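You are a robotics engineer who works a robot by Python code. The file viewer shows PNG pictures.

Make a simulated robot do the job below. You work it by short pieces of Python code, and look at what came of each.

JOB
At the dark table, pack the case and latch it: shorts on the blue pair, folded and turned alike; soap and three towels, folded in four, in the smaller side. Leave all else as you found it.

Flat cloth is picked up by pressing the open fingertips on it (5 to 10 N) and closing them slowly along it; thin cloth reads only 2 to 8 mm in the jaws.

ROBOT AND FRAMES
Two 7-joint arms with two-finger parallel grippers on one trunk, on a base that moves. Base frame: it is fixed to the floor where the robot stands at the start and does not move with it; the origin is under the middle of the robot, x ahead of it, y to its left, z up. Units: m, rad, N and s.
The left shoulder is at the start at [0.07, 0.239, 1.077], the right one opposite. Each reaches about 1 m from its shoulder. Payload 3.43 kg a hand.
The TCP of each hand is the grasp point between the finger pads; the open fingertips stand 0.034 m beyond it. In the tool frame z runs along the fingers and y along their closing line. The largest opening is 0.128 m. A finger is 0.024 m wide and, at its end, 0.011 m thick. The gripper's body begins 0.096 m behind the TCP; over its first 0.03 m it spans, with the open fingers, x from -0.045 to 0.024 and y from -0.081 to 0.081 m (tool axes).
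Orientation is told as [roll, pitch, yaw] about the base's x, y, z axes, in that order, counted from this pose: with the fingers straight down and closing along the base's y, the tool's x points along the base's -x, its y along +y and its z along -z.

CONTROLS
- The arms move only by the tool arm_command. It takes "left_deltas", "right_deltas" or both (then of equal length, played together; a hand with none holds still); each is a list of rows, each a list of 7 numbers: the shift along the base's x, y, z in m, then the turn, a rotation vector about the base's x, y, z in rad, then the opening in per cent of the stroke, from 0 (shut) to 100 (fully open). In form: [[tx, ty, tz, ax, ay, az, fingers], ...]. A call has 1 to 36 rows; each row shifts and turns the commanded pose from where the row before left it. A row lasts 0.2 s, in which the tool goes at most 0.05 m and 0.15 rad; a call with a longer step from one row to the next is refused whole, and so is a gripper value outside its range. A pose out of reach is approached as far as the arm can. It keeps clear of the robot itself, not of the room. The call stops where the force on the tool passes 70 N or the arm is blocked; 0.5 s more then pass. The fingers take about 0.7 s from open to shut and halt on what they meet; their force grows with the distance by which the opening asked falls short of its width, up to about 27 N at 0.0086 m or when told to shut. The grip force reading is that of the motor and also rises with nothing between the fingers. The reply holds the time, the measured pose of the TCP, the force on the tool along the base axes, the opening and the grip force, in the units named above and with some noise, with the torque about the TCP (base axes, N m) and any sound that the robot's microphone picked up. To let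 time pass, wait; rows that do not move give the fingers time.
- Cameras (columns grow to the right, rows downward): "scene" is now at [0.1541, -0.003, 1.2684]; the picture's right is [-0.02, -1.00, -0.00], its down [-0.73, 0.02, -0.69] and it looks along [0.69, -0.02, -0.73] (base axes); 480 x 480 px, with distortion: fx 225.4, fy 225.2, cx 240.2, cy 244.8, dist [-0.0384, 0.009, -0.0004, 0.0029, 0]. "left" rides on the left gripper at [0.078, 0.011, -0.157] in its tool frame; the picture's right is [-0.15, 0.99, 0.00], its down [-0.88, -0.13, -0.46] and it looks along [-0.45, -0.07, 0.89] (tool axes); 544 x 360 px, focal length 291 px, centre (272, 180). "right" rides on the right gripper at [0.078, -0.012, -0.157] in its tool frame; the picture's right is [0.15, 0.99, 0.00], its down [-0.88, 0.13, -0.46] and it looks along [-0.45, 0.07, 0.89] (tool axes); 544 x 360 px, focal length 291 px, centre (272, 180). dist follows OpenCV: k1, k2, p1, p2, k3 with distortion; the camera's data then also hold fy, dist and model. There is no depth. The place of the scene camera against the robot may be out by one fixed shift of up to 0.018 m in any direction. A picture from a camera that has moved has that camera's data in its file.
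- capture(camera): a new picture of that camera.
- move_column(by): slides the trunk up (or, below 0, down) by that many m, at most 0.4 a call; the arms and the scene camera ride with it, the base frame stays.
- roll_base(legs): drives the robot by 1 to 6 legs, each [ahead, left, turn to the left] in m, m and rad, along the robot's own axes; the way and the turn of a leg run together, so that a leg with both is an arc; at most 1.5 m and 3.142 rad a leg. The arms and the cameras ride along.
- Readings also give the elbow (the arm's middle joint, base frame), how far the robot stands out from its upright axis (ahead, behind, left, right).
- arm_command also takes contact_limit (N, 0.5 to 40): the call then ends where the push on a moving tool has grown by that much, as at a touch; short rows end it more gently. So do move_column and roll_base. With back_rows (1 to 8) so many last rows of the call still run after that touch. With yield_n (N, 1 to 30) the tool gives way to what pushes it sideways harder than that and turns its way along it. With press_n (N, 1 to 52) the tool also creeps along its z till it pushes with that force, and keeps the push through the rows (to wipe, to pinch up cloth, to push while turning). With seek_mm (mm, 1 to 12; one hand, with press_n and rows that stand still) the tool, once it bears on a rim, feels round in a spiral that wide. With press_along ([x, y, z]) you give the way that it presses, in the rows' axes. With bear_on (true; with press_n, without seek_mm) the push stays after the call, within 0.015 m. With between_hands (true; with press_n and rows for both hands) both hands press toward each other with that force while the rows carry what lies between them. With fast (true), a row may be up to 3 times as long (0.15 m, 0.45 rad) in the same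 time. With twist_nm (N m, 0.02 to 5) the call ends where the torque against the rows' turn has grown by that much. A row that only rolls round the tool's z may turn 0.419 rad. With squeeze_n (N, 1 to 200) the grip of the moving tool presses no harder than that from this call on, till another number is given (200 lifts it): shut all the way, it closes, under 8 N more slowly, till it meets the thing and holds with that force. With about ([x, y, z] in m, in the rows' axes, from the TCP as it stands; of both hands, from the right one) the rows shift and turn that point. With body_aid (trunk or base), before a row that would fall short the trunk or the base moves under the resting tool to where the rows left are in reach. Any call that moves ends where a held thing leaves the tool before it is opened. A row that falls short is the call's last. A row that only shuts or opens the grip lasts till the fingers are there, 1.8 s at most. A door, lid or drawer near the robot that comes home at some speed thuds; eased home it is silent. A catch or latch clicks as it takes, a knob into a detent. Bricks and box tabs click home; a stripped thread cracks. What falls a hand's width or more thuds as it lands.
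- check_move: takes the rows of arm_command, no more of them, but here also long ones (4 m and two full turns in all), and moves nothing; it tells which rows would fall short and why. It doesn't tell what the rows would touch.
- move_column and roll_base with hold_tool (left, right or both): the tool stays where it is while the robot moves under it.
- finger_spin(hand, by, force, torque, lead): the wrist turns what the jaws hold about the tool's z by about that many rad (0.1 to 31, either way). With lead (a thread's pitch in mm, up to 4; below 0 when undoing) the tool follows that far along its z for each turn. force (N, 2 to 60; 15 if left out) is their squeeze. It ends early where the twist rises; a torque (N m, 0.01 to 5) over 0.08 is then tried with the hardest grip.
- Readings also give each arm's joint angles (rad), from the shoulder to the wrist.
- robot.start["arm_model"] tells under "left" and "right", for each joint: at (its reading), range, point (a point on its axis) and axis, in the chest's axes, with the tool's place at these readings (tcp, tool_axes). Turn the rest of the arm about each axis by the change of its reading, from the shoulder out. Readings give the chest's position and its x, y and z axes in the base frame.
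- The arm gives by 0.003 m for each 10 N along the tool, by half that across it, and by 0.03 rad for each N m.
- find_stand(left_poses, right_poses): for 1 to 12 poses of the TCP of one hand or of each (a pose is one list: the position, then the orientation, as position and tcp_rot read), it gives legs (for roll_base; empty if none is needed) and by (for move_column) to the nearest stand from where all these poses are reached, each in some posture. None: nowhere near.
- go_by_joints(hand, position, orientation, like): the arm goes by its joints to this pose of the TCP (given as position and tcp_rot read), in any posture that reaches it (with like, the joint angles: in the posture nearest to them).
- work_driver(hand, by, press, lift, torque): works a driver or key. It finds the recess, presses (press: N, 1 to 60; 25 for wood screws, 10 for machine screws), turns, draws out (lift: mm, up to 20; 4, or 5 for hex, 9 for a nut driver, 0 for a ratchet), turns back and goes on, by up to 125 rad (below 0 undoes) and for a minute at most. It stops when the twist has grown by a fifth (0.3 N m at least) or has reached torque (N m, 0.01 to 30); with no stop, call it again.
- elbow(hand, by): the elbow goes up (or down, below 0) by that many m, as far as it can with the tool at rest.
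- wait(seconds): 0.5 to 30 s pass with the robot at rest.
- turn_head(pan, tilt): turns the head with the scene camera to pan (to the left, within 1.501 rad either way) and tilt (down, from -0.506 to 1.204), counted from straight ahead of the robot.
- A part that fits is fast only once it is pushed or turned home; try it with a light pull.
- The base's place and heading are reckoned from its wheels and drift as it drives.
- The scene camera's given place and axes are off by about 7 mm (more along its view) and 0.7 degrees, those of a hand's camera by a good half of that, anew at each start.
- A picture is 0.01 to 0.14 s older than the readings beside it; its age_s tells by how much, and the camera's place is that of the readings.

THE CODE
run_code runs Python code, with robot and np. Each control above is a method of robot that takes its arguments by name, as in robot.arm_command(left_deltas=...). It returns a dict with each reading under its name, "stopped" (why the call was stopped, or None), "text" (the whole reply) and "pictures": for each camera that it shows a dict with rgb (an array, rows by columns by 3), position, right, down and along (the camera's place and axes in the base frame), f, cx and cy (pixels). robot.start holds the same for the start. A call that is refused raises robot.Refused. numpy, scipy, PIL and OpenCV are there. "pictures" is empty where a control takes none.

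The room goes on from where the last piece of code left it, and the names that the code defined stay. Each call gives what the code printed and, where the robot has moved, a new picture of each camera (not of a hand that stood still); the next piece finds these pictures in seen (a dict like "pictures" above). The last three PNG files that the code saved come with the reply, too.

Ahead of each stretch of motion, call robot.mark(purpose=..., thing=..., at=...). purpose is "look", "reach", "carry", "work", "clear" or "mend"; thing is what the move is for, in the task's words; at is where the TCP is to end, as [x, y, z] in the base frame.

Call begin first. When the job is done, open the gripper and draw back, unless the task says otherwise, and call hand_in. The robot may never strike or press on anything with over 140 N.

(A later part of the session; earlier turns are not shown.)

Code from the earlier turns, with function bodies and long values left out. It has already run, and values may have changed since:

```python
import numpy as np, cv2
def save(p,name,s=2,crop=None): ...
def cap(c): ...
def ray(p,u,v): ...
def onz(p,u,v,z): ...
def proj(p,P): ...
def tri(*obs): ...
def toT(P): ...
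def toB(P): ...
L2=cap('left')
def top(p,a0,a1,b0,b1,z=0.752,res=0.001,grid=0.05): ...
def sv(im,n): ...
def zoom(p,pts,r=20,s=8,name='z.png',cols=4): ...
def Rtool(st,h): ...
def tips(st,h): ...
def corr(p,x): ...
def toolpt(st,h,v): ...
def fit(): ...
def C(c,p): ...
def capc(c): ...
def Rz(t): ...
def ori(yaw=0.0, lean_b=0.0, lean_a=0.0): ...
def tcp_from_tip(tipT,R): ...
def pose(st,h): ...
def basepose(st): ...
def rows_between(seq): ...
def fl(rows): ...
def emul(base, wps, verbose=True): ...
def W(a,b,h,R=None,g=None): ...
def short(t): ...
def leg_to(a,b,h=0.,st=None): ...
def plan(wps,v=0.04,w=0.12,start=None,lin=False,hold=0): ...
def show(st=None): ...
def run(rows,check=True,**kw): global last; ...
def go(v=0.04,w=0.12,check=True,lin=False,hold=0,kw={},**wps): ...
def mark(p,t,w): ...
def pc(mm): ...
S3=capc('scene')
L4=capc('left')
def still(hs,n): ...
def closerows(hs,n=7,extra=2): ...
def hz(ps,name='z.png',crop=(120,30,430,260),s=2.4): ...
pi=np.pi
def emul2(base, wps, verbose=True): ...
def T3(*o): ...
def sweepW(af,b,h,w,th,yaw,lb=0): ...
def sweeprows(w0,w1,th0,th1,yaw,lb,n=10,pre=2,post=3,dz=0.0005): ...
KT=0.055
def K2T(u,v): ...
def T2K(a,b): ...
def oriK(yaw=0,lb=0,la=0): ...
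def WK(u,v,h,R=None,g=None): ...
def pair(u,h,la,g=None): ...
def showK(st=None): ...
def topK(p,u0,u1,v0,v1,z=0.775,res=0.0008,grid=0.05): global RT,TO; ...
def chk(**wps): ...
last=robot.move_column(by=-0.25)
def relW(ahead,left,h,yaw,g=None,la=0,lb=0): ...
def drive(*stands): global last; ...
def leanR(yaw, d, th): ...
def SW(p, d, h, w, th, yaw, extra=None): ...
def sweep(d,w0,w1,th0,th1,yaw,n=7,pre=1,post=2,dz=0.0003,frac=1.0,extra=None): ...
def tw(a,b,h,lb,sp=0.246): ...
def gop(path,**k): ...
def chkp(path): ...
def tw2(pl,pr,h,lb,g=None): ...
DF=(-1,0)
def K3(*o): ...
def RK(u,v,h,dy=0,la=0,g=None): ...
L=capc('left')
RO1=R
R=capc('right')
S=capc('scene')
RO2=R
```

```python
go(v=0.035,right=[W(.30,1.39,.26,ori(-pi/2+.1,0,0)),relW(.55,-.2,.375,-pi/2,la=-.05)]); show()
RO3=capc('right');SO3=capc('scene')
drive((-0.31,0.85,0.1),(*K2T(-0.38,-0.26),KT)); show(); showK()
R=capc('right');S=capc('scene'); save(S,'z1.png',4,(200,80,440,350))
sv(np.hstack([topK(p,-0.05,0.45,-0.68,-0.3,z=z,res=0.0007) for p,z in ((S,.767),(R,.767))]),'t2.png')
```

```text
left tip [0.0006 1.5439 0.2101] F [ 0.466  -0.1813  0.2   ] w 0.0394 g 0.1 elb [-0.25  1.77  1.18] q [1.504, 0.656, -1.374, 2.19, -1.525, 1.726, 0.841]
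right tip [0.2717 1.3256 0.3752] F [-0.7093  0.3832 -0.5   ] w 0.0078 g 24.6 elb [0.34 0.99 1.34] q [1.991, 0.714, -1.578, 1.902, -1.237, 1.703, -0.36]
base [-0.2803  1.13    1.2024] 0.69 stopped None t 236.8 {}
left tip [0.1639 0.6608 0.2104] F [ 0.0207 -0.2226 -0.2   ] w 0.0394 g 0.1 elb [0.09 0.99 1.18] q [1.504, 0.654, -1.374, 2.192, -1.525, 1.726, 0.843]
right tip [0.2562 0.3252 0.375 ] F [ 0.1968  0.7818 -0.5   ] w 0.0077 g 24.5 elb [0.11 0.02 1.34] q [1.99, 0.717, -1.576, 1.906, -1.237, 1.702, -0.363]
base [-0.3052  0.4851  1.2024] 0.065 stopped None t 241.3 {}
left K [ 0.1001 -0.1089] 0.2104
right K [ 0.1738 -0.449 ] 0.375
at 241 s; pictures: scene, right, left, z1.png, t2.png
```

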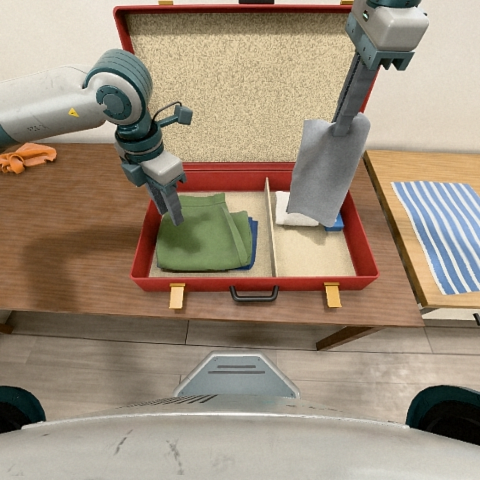

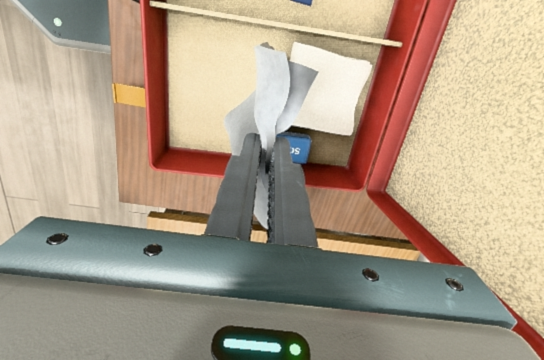

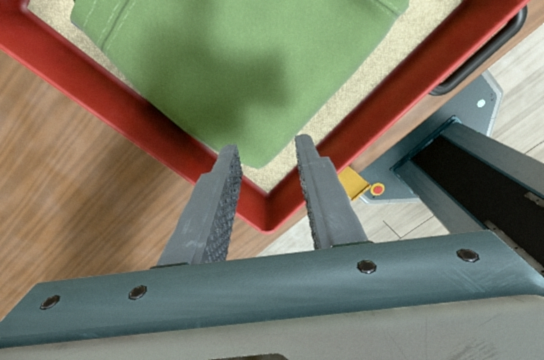

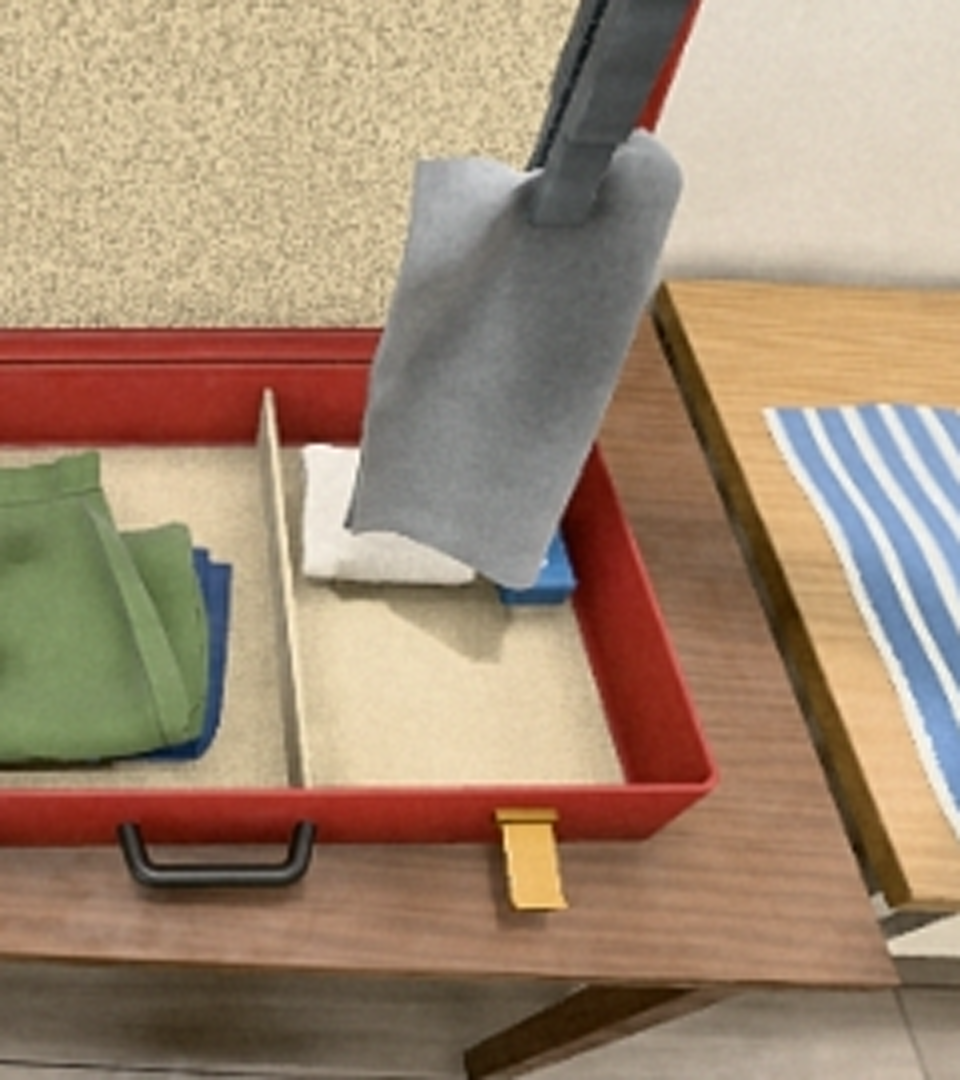

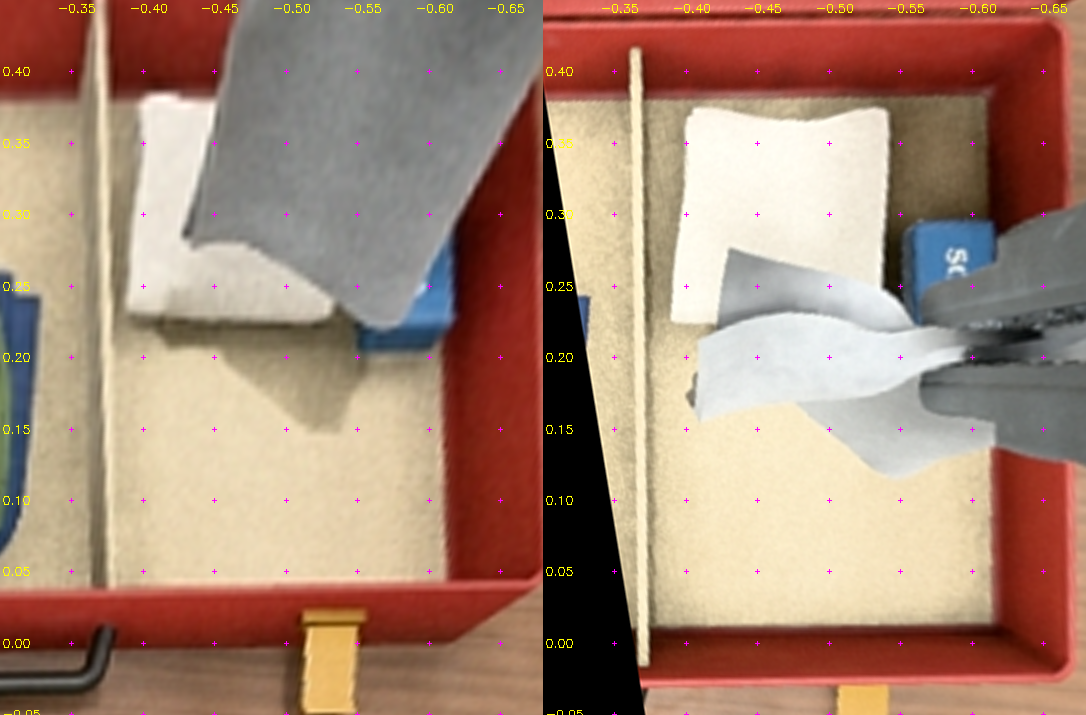

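```python
go(v=0.025,right=[RK(.185,-.458,.33,.25,0),RK(.195,-.46,.272,.37,0),RK(.16,-.46,.238,.2,-.08),RK(.08,-.46,.19,0,-.1),RK(.025,-.46,.14,0,-.1)]); show()
R=capc('right');S=capc('scene')
sv(np.hstack([topK(p,-0.03,0.3,-0.66,-0.34,z=z,res=0.0005,grid=.02) for p,z in ((S,.771),(R,.771))]),'t2.png')
```

```text
CHECK: right hand would fall short: row 14 (row 14: joint 4 at its end (1 is at the shoulder); short by 0.01 m and 0.0 rad; the last pose is in reach with the trunk moved by 0.05 m; with body_aid the robot looks for a place from which the rows are in reach)
Traceback (most recent call last):
  File "code69", line 1, in <module>
    go(v=0.025,right=[RK(.185,-.458,.33,.25,0),RK(.195,-.46,.272,.37,0),RK(.16,-.46,.238,.2,-.08),RK(.08,-.46,.19,0,-.1),RK(.025,-.46,.14,0,-.1)]); show()
    ~~^^^^^^^^^^^^^^^^^^^^^^^^^^^^^^^^^^^^^^^^^^^^^^^^^^^^^^^^^^^^^^^^^^^^^^^^^^^^^^^^^^^^^^^^^^^^^^^^^^^^^^^^^^^^^^^^^^^^^^^^^^^^^^^^^^^^^^^^^^^^
  File "code13", line 57, in go
    return run(plan(wps,v,w,lin=lin,hold=hold),check,**kw)
  File "code13", line 49, in run
    print('CHECK:',t['text']); raise RuntimeError('falls short')
                               ^^^^^^^^^^^^^^^^^^^^^^^^^^^^^^^^^
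RuntimeError: falls short
at 244 s; pictures: scene
```

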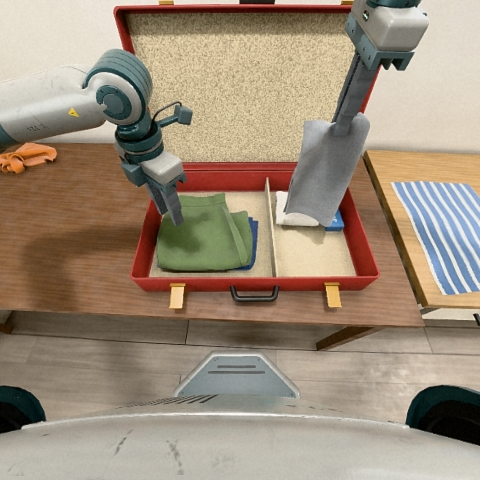

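```python
go(v=0.025,right=[RK(.185,-.458,.33,.25,0),RK(.195,-.46,.272,.37,0),RK(.16,-.46,.238,.2,-.03),RK(.08,-.46,.19,0,0),RK(.028,-.46,.14,0,.03)]); show()
R=capc('right');S=capc('scene')
sv(np.hstack([topK(p,-0.03,0.3,-0.66,-0.34,z=z,res=0.0005,grid=.02) for p,z in ((S,.771),(R,.771))]),'t2.png')
```

```text
left tip [0.1639 0.6615 0.2105] F [-0.1295 -0.0569 -0.4   ] w 0.0394 g 0.0 elb [0.09 0.99 1.18] q [1.508, 0.654, -1.372, 2.19, -1.522, 1.728, 0.843]
right tip [0.1109 0.3068 0.1401] F [-0.2433  0.202  -0.2   ] w 0.0075 g 23.5 elb [ 0.11 -0.03  1.21] q [1.632, 0.853, -1.759, 2.431, -1.628, 1.445, 0.017]
base [-0.3051  0.4851  1.2002] 0.066 stopped None t 246.7 {}
at 247 s; pictures: scene, right, t2.png
```

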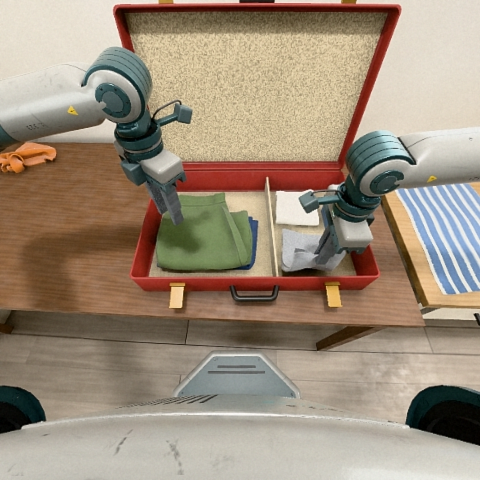

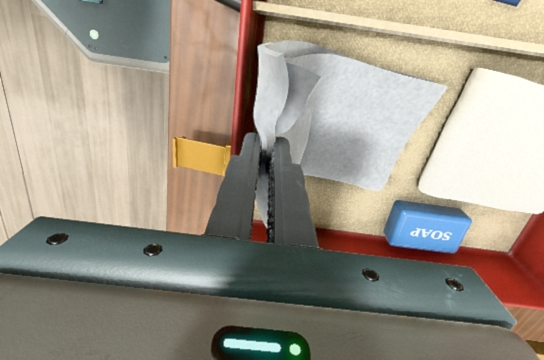

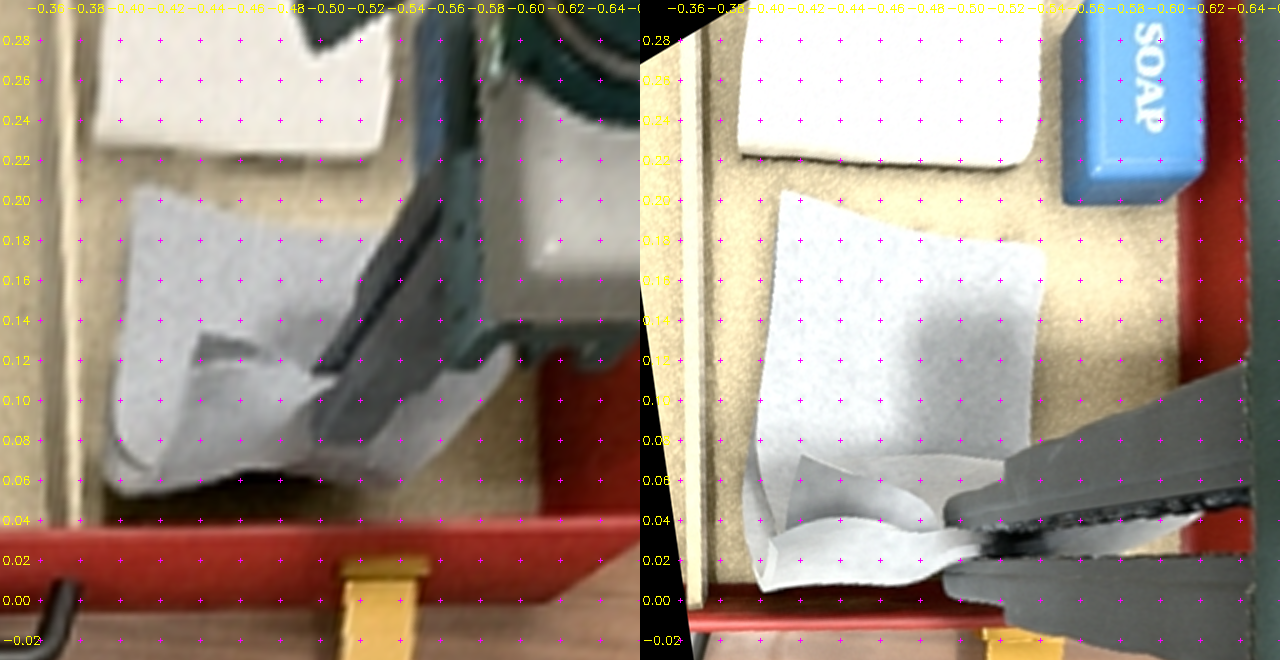

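```python
go(v=0.018,right=[RK(.06,-.464,.128,-.03,.08),RK(.125,-.468,.094,-.06,.2),RK(.158,-.472,.058,-.08,.3),RK(.148,-.472,.032,-.08,.3)]); show()
R=capc('right');S=capc('scene')
sv(np.hstack([topK(p,-0.03,0.3,-0.66,-0.34,z=z,res=0.0005,grid=.02) for p,z in ((S,.78),(R,.78))]),'t2.png'); hz([R],crop=(100,0,450,260))
```

```text
left tip [0.1638 0.6619 0.2104] F [-0.3521 -0.0776 -0.5   ] w 0.0394 g 0.1 elb [0.09 0.99 1.19] q [1.503, 0.656, -1.375, 2.192, -1.529, 1.724, 0.843]
right tip [0.2321 0.3009 0.0335] F [0.1243 0.5954 2.7   ] w 0.0075 g 23.7 elb [0.14 0.03 1.15] q [1.442, 0.693, -1.799, 1.731, -1.461, 1.429, -0.463]
base [-0.3051  0.4851  1.2039] 0.066 stopped None t 249.5 {}
at 249 s; pictures: scene, right, t2.png, z.png
```

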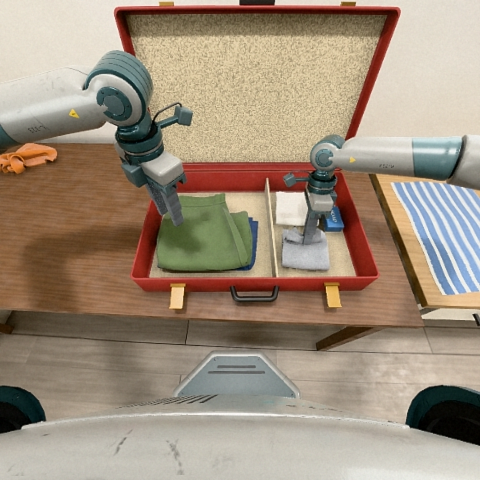

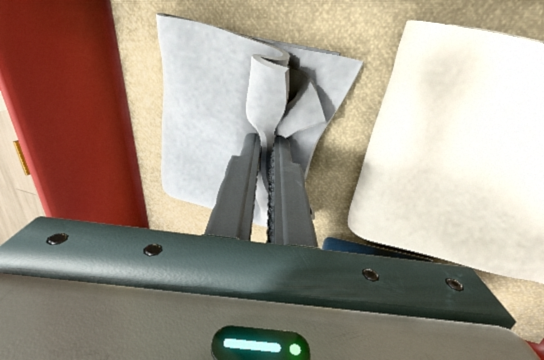

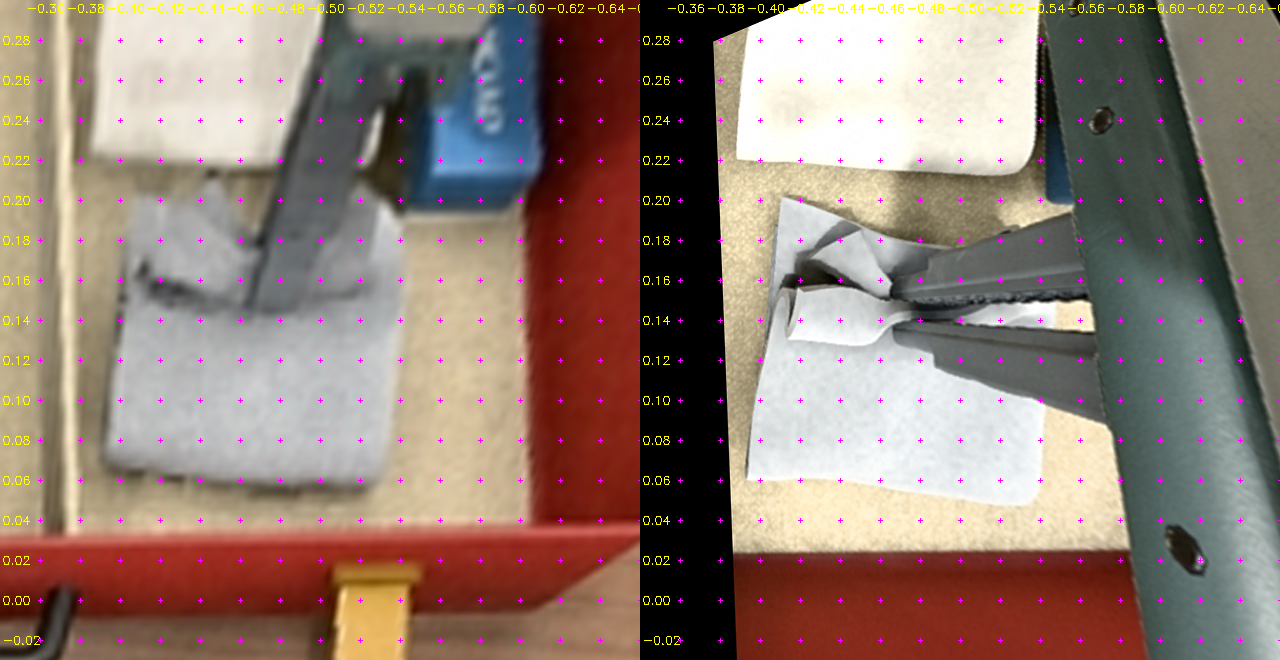

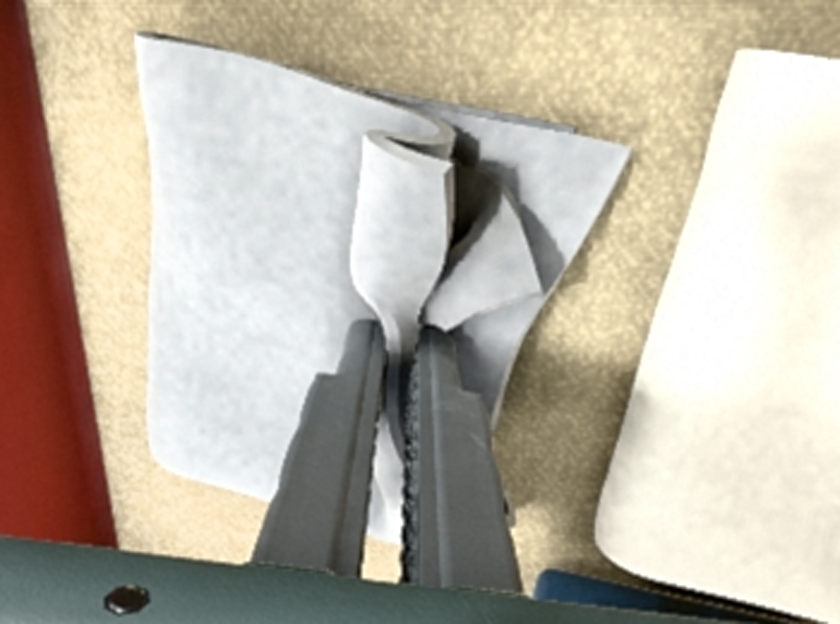

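```python
mark('clear','grey towel',RK(.16,-.45,.2))
go(right=[RK(.158,-.472,.046,-.08,.22,pc(40))],hold=2)
go(v=0.018,right=[RK(.195,-.474,.058,-.05,.15),RK(.19,-.47,.11,0,0.05),RK(.16,-.46,.2,0,0)]); show()
R=capc('right');S=capc('scene')
sv(np.hstack([topK(p,-0.03,0.3,-0.66,-0.34,z=z,res=0.0005,grid=.02) for p,z in ((S,.78),(R,.78))]),'t2.png'); hz([R],crop=(100,0,450,260))
```

```text
extra {'left_mean force': [0.08, -0.34, -0.31], 'right_mean force': [-0.56, 0.42, -0.28]}
left tip [0.1637 0.6617 0.2104] F [-0.1657 -0.1501 -0.2   ] w 0.0394 g 0.1 elb [0.09 0.99 1.18] q [1.504, 0.656, -1.374, 2.19, -1.525, 1.726, 0.843]
right tip [0.2431 0.3128 0.2001] F [-0.2847  0.6473 -0.7   ] w 0.0394 g 0.1 elb [ 0.12 -0.    1.25] q [1.719, 0.782, -1.689, 2.047, -1.491, 1.51, -0.305]
base [-0.3052  0.4851  1.2018] 0.066 stopped None t 252.9 {}
at 253 s; pictures: scene, right, t2.png, z.png
```

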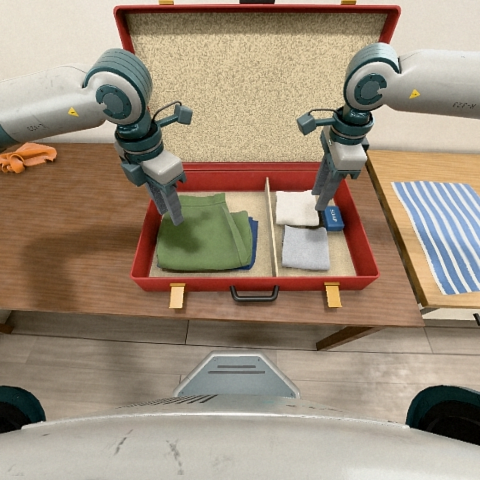

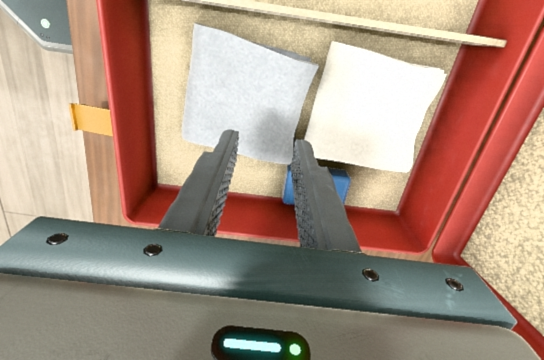

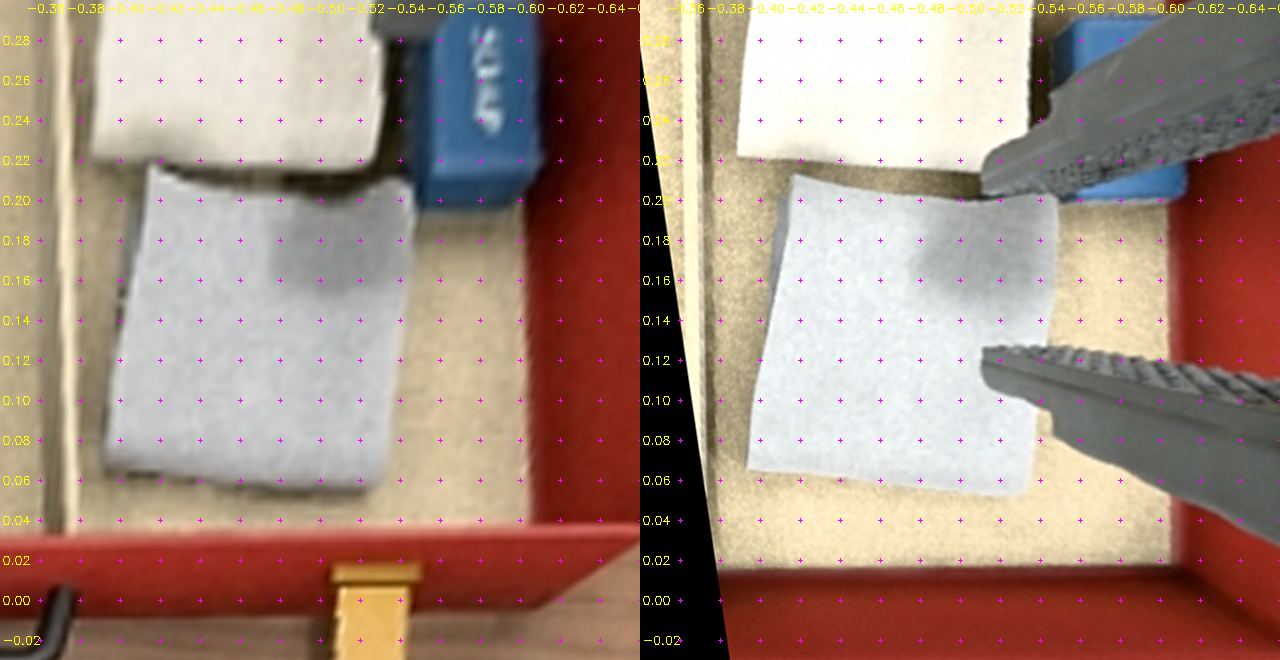

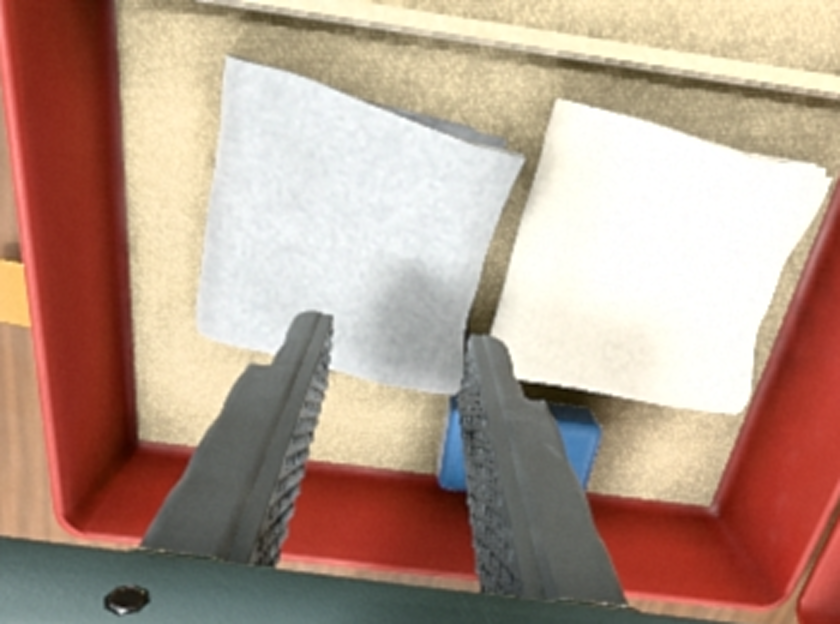

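```python
ims=[top(p,.48,.78,1.26,1.58,z=.772,res=.0006,grid=.02) for p in (RO3,RO2,RO1,C('left',L2),S3,L4)]
sv(np.vstack([np.hstack(ims[:3]),np.hstack(ims[3:])]),'t1.png')
save(RO3,'z1.png',2.5); save(L2,'z2.png',9,(270,170,390,260))
```

```text
at 253 s; pictures: t1.png, z1.png, z2.png
```

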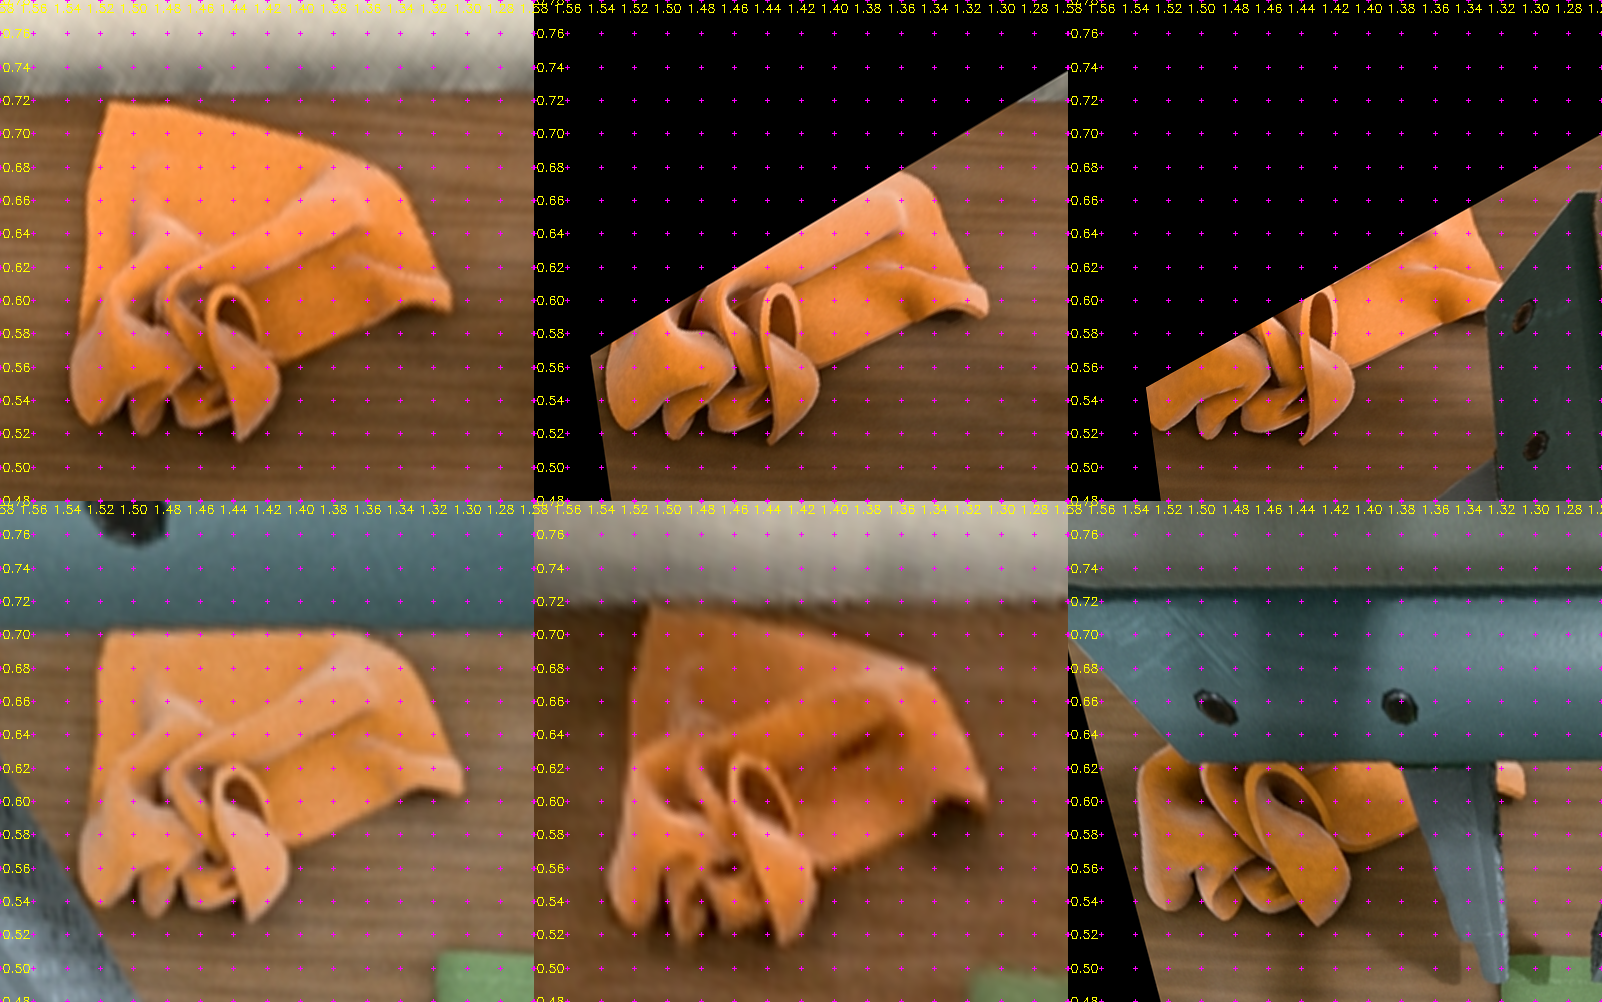

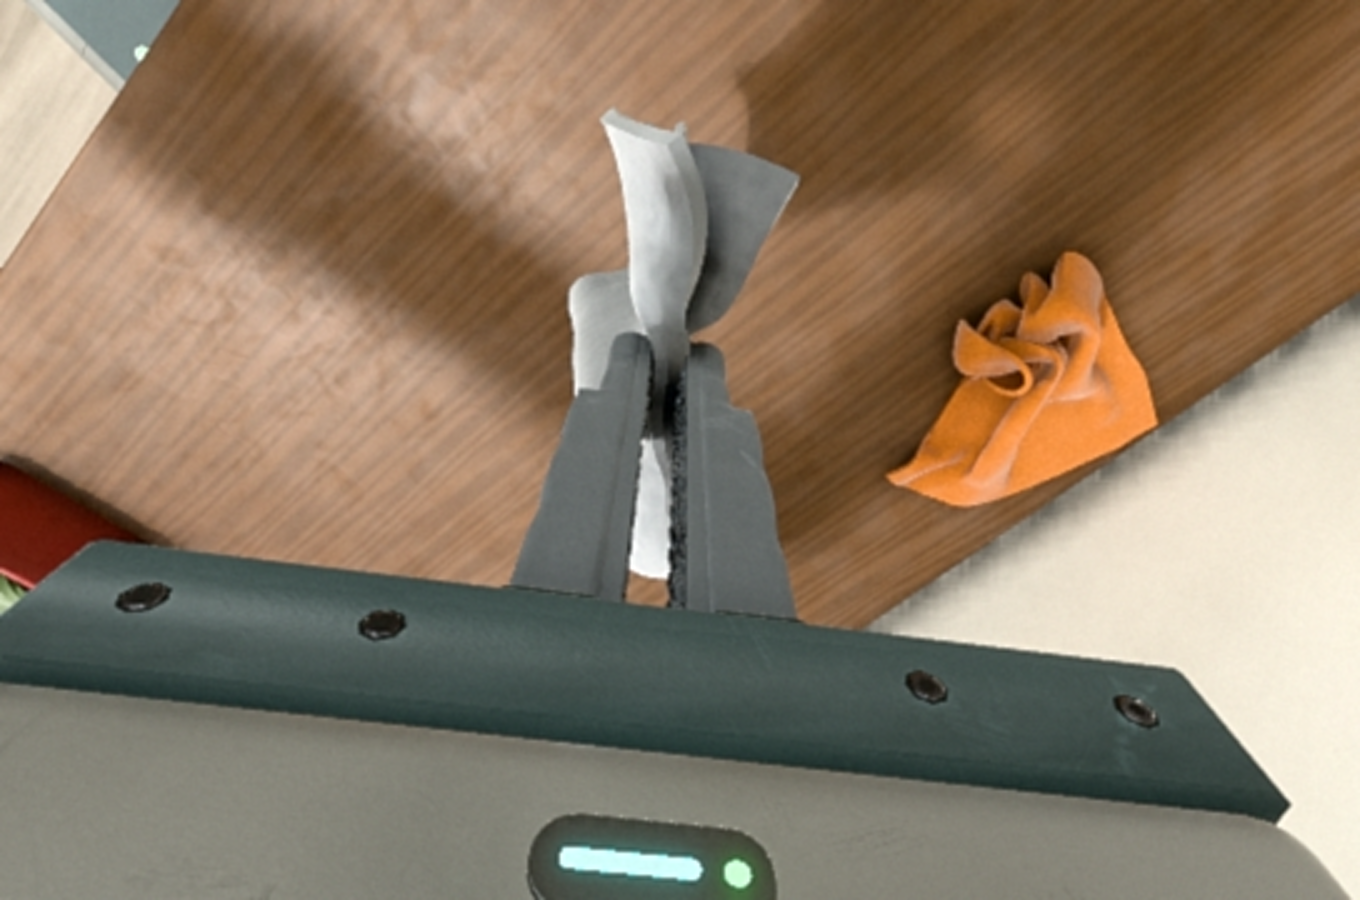

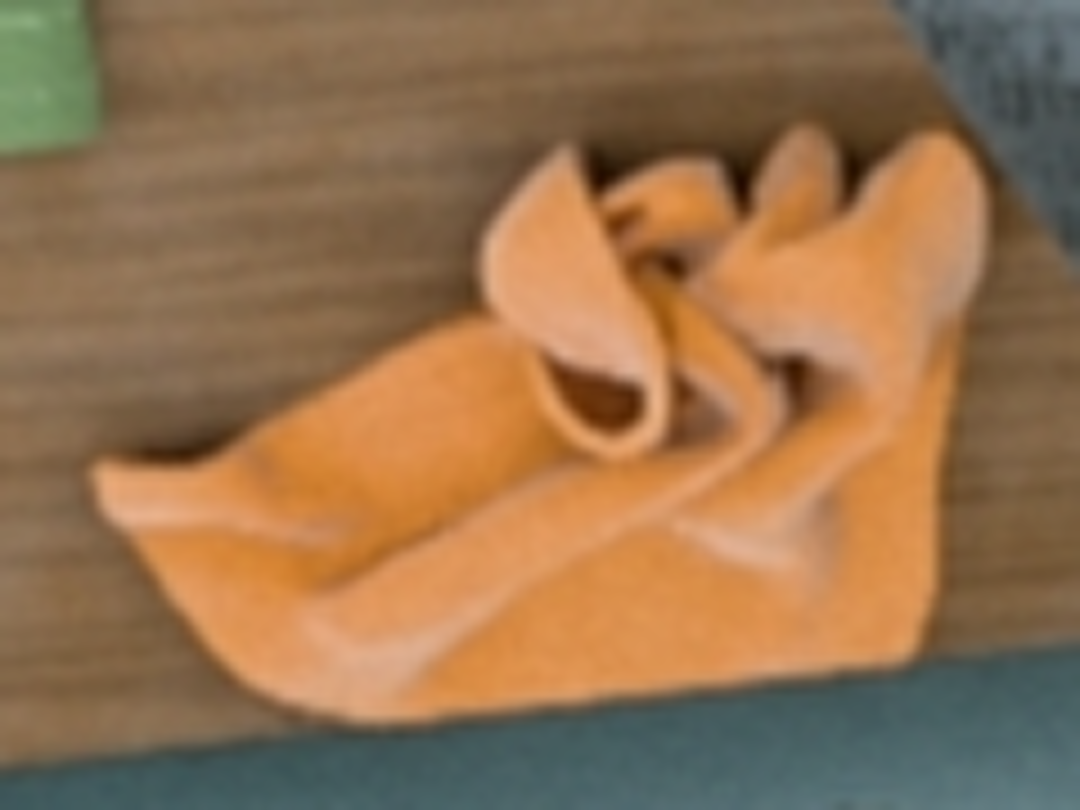

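```python
mark('reach','orange towel',W(.605,1.33,0))
go(left=[relW(.54,.07,.21,pi-.69)],right=[relW(.55,-.24,.2,-pi/2,pc(50))]); 
o,th=basepose(last); print('elbow rel',Rz(-th)@(np.array(last['left_elbow'])-o))
drive((-0.30,0.95,0.15),(-0.195,1.25,0.35)); show()
S=capc('scene'); SO4=S
DB=(np.cos(.3),np.sin(.3))
go(v=0.035,right=[W(.52,1.30,.15,ori(-pi/2+.3,0,-.05)),SW((.585,1.325),DB,.075,.05,.1,-pi/2+.3)]); show()
R=capc('right')
sv(np.hstack([top(p,.50,.72,1.26,1.48,z=.768,res=.0004,grid=.02) for p in (S,R)]),'t1.png')
```

```text
elbow rel [ 0.4712  0.3986 -0.0168]
left tip [0.2903 1.5047 0.2095] F [ 0.2952  0.2071 -0.8   ] w 0.0394 g 0.0 elb [0.11 1.79 1.18] q [1.513, 0.449, -1.393, 1.929, -1.569, 1.73, 0.784]
right tip [0.4049 1.2169 0.1998] F [0.145  0.3728 0.5   ] w 0.0505 g 0.1 elb [0.34 0.88 1.24] q [1.714, 0.836, -1.686, 1.998, -1.489, 1.524, -0.417]
base [-0.1947  1.2593  1.2018] 0.346 stopped None t 259.2 {}
left tip [0.2899 1.504  0.21  ] F [-0.4246 -0.264  -0.1   ] w 0.0394 g 0.1 elb [0.11 1.79 1.19] q [1.513, 0.45, -1.393, 1.932, -1.571, 1.728, 0.787]
right tip [0.6083 1.3318 0.0779] F [-0.264   0.4246  0.1   ] w 0.0505 g 0.1 elb [0.38 1.05 1.17] q [1.494, 0.424, -1.709, 1.115, -1.635, 1.314, -0.815]
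base [-0.1947  1.2594  1.2029] 0.346 stopped None t 261.4 {}
at 261 s; pictures: scene, right, left, t1.png
```

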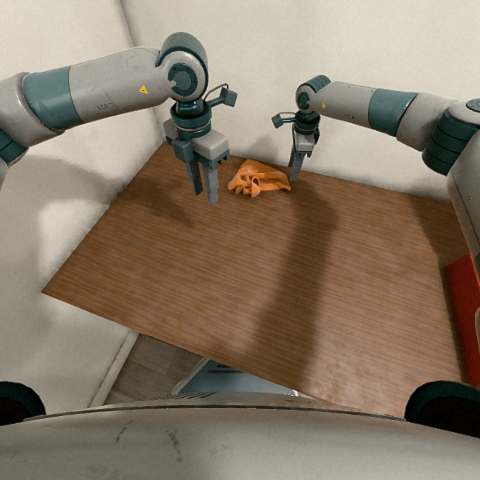

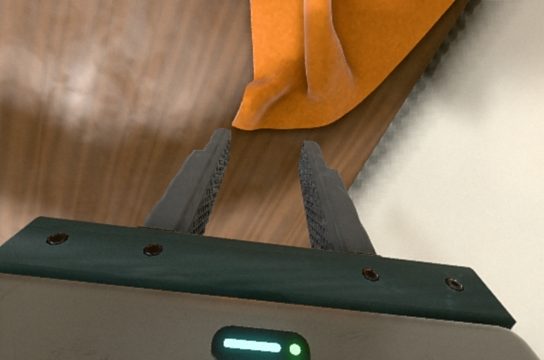

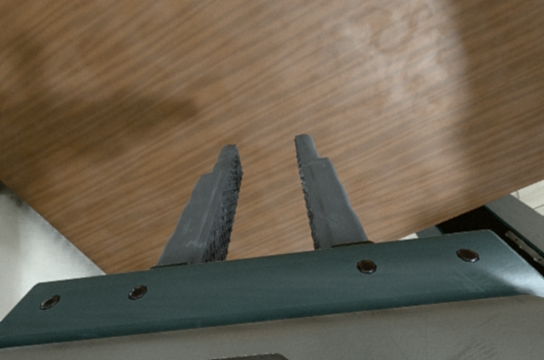

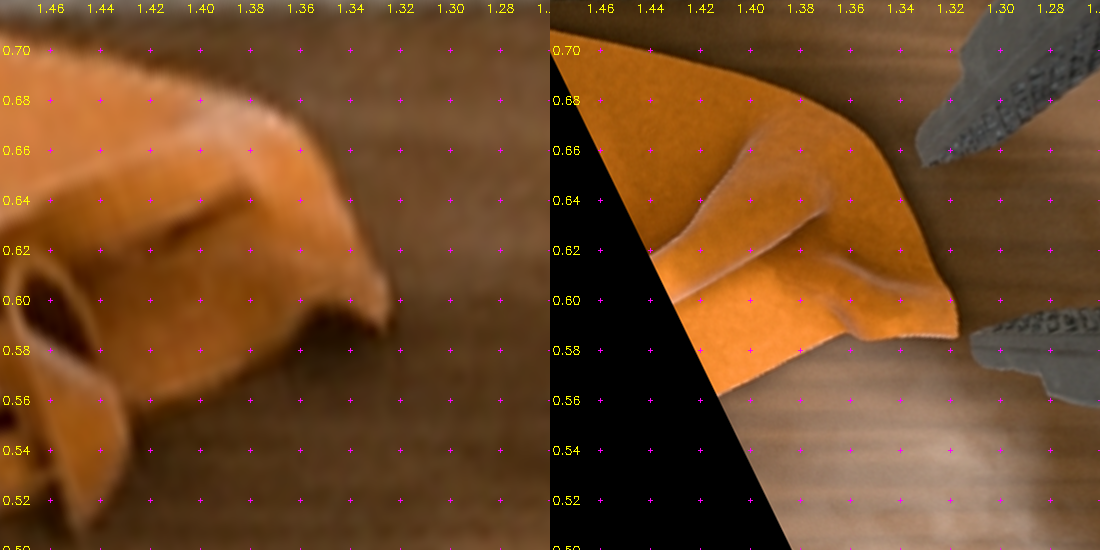

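```python
DB=(np.cos(.15),np.sin(.15))
go(v=0.022,right=[SW((.578,1.337),DB,.035,.046,.06,-pi/2+.15),SW((.578,1.337),DB,.008,.046,.06,-pi/2+.15)])
mark('work','orange towel',W(.3,1.15,0.05))
run(still(['right'],5),check=False,press_n=6); show()
run({'right':sweep(DB,.046,.010,.06,.12,-pi/2+.15,n=8,post=2)},check=False,press_n=6); show()
go(v=0.018,right=[W(.59,1.325,.05,ori(-pi/2+.15,0,-.15))]); show()
R=capc('right'); hz([R],crop=(100,0,450,260))
```

```text
extra {'left_mean force': [-0.08, -0.49, -0.25], 'right_mean force': [-1.06, 0.07, 3.21]}
left tip [0.2897 1.5044 0.2099] F [-0.0881 -0.5022 -0.3   ] w 0.0394 g 0.1 elb [0.11 1.79 1.19] q [1.513, 0.45, -1.395, 1.93, -1.571, 1.728, 0.784]
right tip [0.6012 1.3407 0.0051] F [-1.4705  0.3574  6.8   ] w 0.0474 g 0.0 elb [0.37 1.08 1.12] q [1.391, 0.351, -1.717, 0.974, -1.644, 1.26, -0.719]
base [-0.1947  1.2593  1.203 ] 0.346 stopped None t 264.0 {}
extra {'left_mean force': [-0.16, -0.47, -0.31], 'right_mean force': [-1.07, -0.65, 6.11]}
left tip [0.2896 1.5042 0.2101] F [-0.4039 -0.4867 -0.3   ] w 0.0394 g 0.0 elb [0.11 1.79 1.19] q [1.513, 0.449, -1.395, 1.93, -1.571, 1.728, 0.784]
right tip [0.619  1.3438 0.0056] F [-1.8744 -0.1292  6.7   ] w 0.0048 g 18.4 elb [0.37 1.09 1.12] q [1.393, 0.344, -1.724, 0.962, -1.686, 1.213, -0.71]
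base [-0.1947  1.2593  1.2029] 0.346 stopped None t 266.6 {}
left tip [0.2898 1.5041 0.2101] F [ 0.5799 -0.4402 -0.1   ] w 0.0394 g 0.1 elb [0.11 1.79 1.19] q [1.513, 0.45, -1.393, 1.93, -1.569, 1.728, 0.785]
right tip [0.5896 1.3251 0.047 ] F [ 0.1243  0.5954 -0.1   ] w 0.0044 g 17.0 elb [0.38 1.04 1.16] q [1.466, 0.456, -1.749, 1.244, -1.738, 1.269, -0.536]
base [-0.1947  1.2594  1.2029] 0.346 stopped None t 267.9 {}
at 268 s; pictures: scene, right, z.png
```

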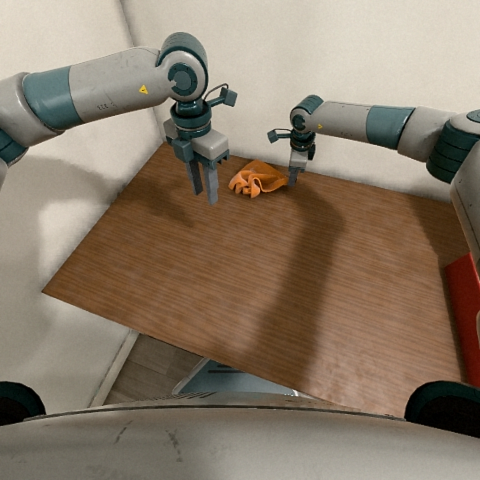

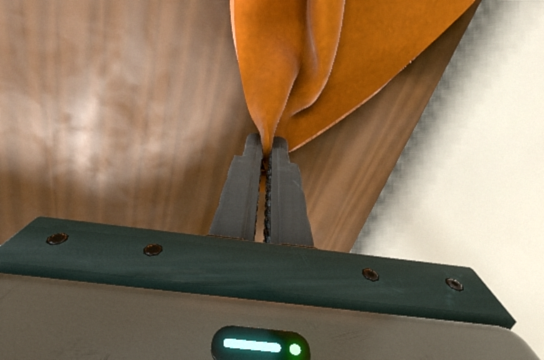

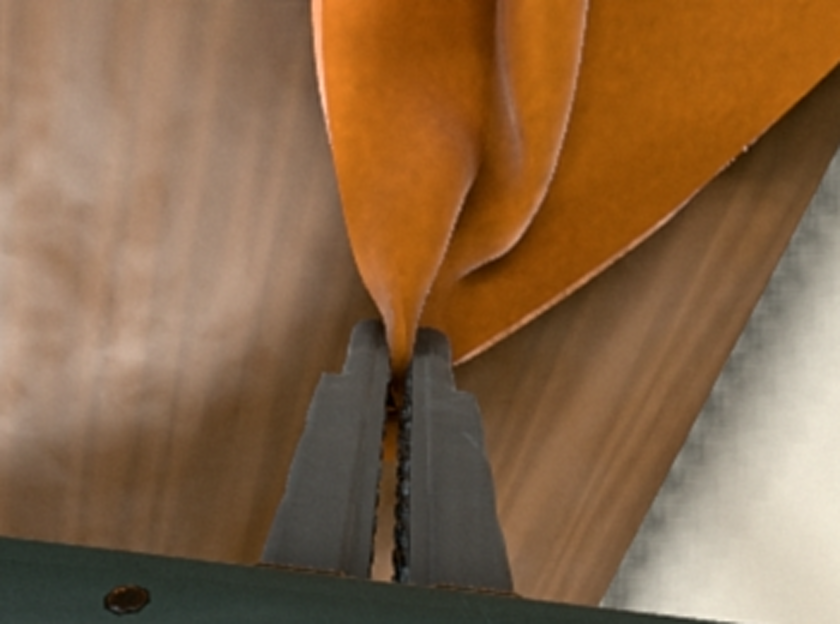

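```python
go(v=0.025,right=[W(.50,1.23,.09,ori(-pi/2+.2,0,-.1)),W(.38,1.12,.10,ori(-pi/2+.25,0,0))]); show()
S=capc('scene');R=capc('right');L=capc('left')
sv(top(S,.25,.75,1.05,1.55,z=.768,res=.0005,grid=.02),'t1.png')
```

```text
left tip [0.2903 1.5036 0.2098] F [ 0.4246  0.264  -0.7   ] w 0.0394 g 0.0 elb [0.11 1.79 1.19] q [1.51, 0.45, -1.396, 1.929, -1.574, 1.726, 0.782]
right tip [0.3806 1.1194 0.1001] F [-0.0258  0.7611 -0.3   ] w 0.0044 g 17.4 elb [0.29 0.8  1.19] q [1.543, 1.07, -1.763, 2.133, -1.698, 1.393, -0.4]
base [-0.1947  1.2593  1.2046] 0.346 stopped None t 270.9 {}
at 271 s; pictures: scene, right, t1.png
```

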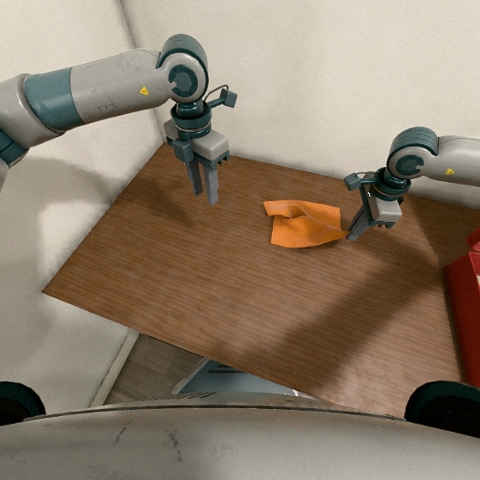

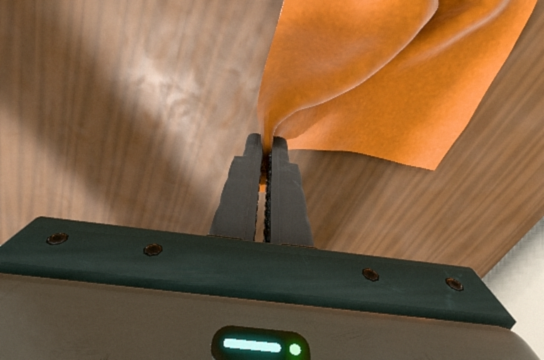

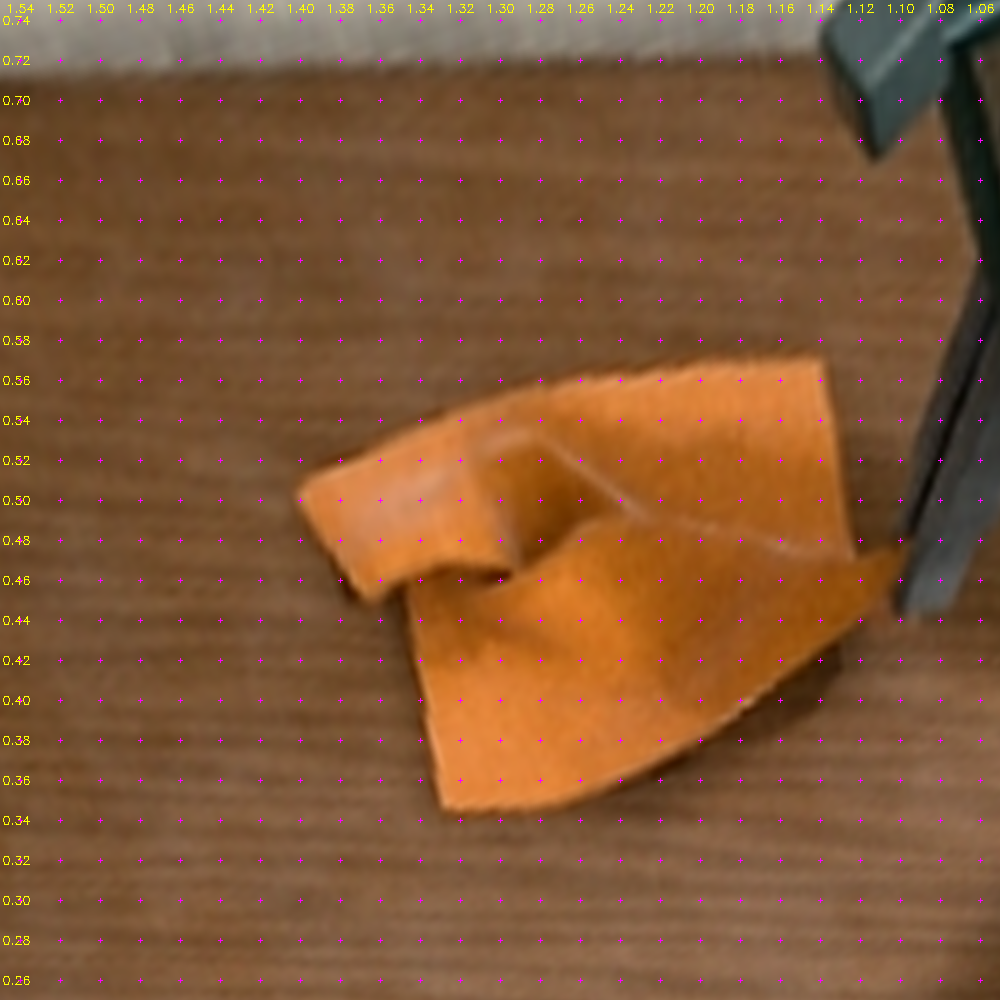

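```python
mark('reach','orange towel',W(.36,1.31,0))
DC=(1,0)
go(v=0.03,w=0.14,left=[W(.33,1.40,.13,ori(pi+.7)),SW((.338,1.312),DC,.045,.038,.07,-pi/2)],right=[W(.375,1.10,.075,ori(-pi/2+.12)),W(.37,1.085,.05,ori(-pi/2,0,-.1))]); show()
L=capc('left')
sv(top(L,.28,.44,1.22,1.40,z=.762,res=.0003,grid=.02),'t1.png')
```

```text
left tip [0.3572 1.3127 0.0461] F [ 0.7611  0.0258 -0.7   ] w 0.0394 g 0.0 elb [0.18 1.61 1.06] q [1.223, 0.005, -1.489, 1.571, -1.986, 1.62, 2.759]
right tip [0.3698 1.0853 0.0508] F [-0.2536  1.2789  0.1   ] w 0.0044 g 16.9 elb [0.27 0.77 1.17] q [1.452, 1.155, -1.824, 2.224, -1.941, 1.302, -0.091]
base [-0.1947  1.2593  1.2037] 0.346 stopped None t 274.3 {}
at 274 s; pictures: scene, right, left, t1.png
```

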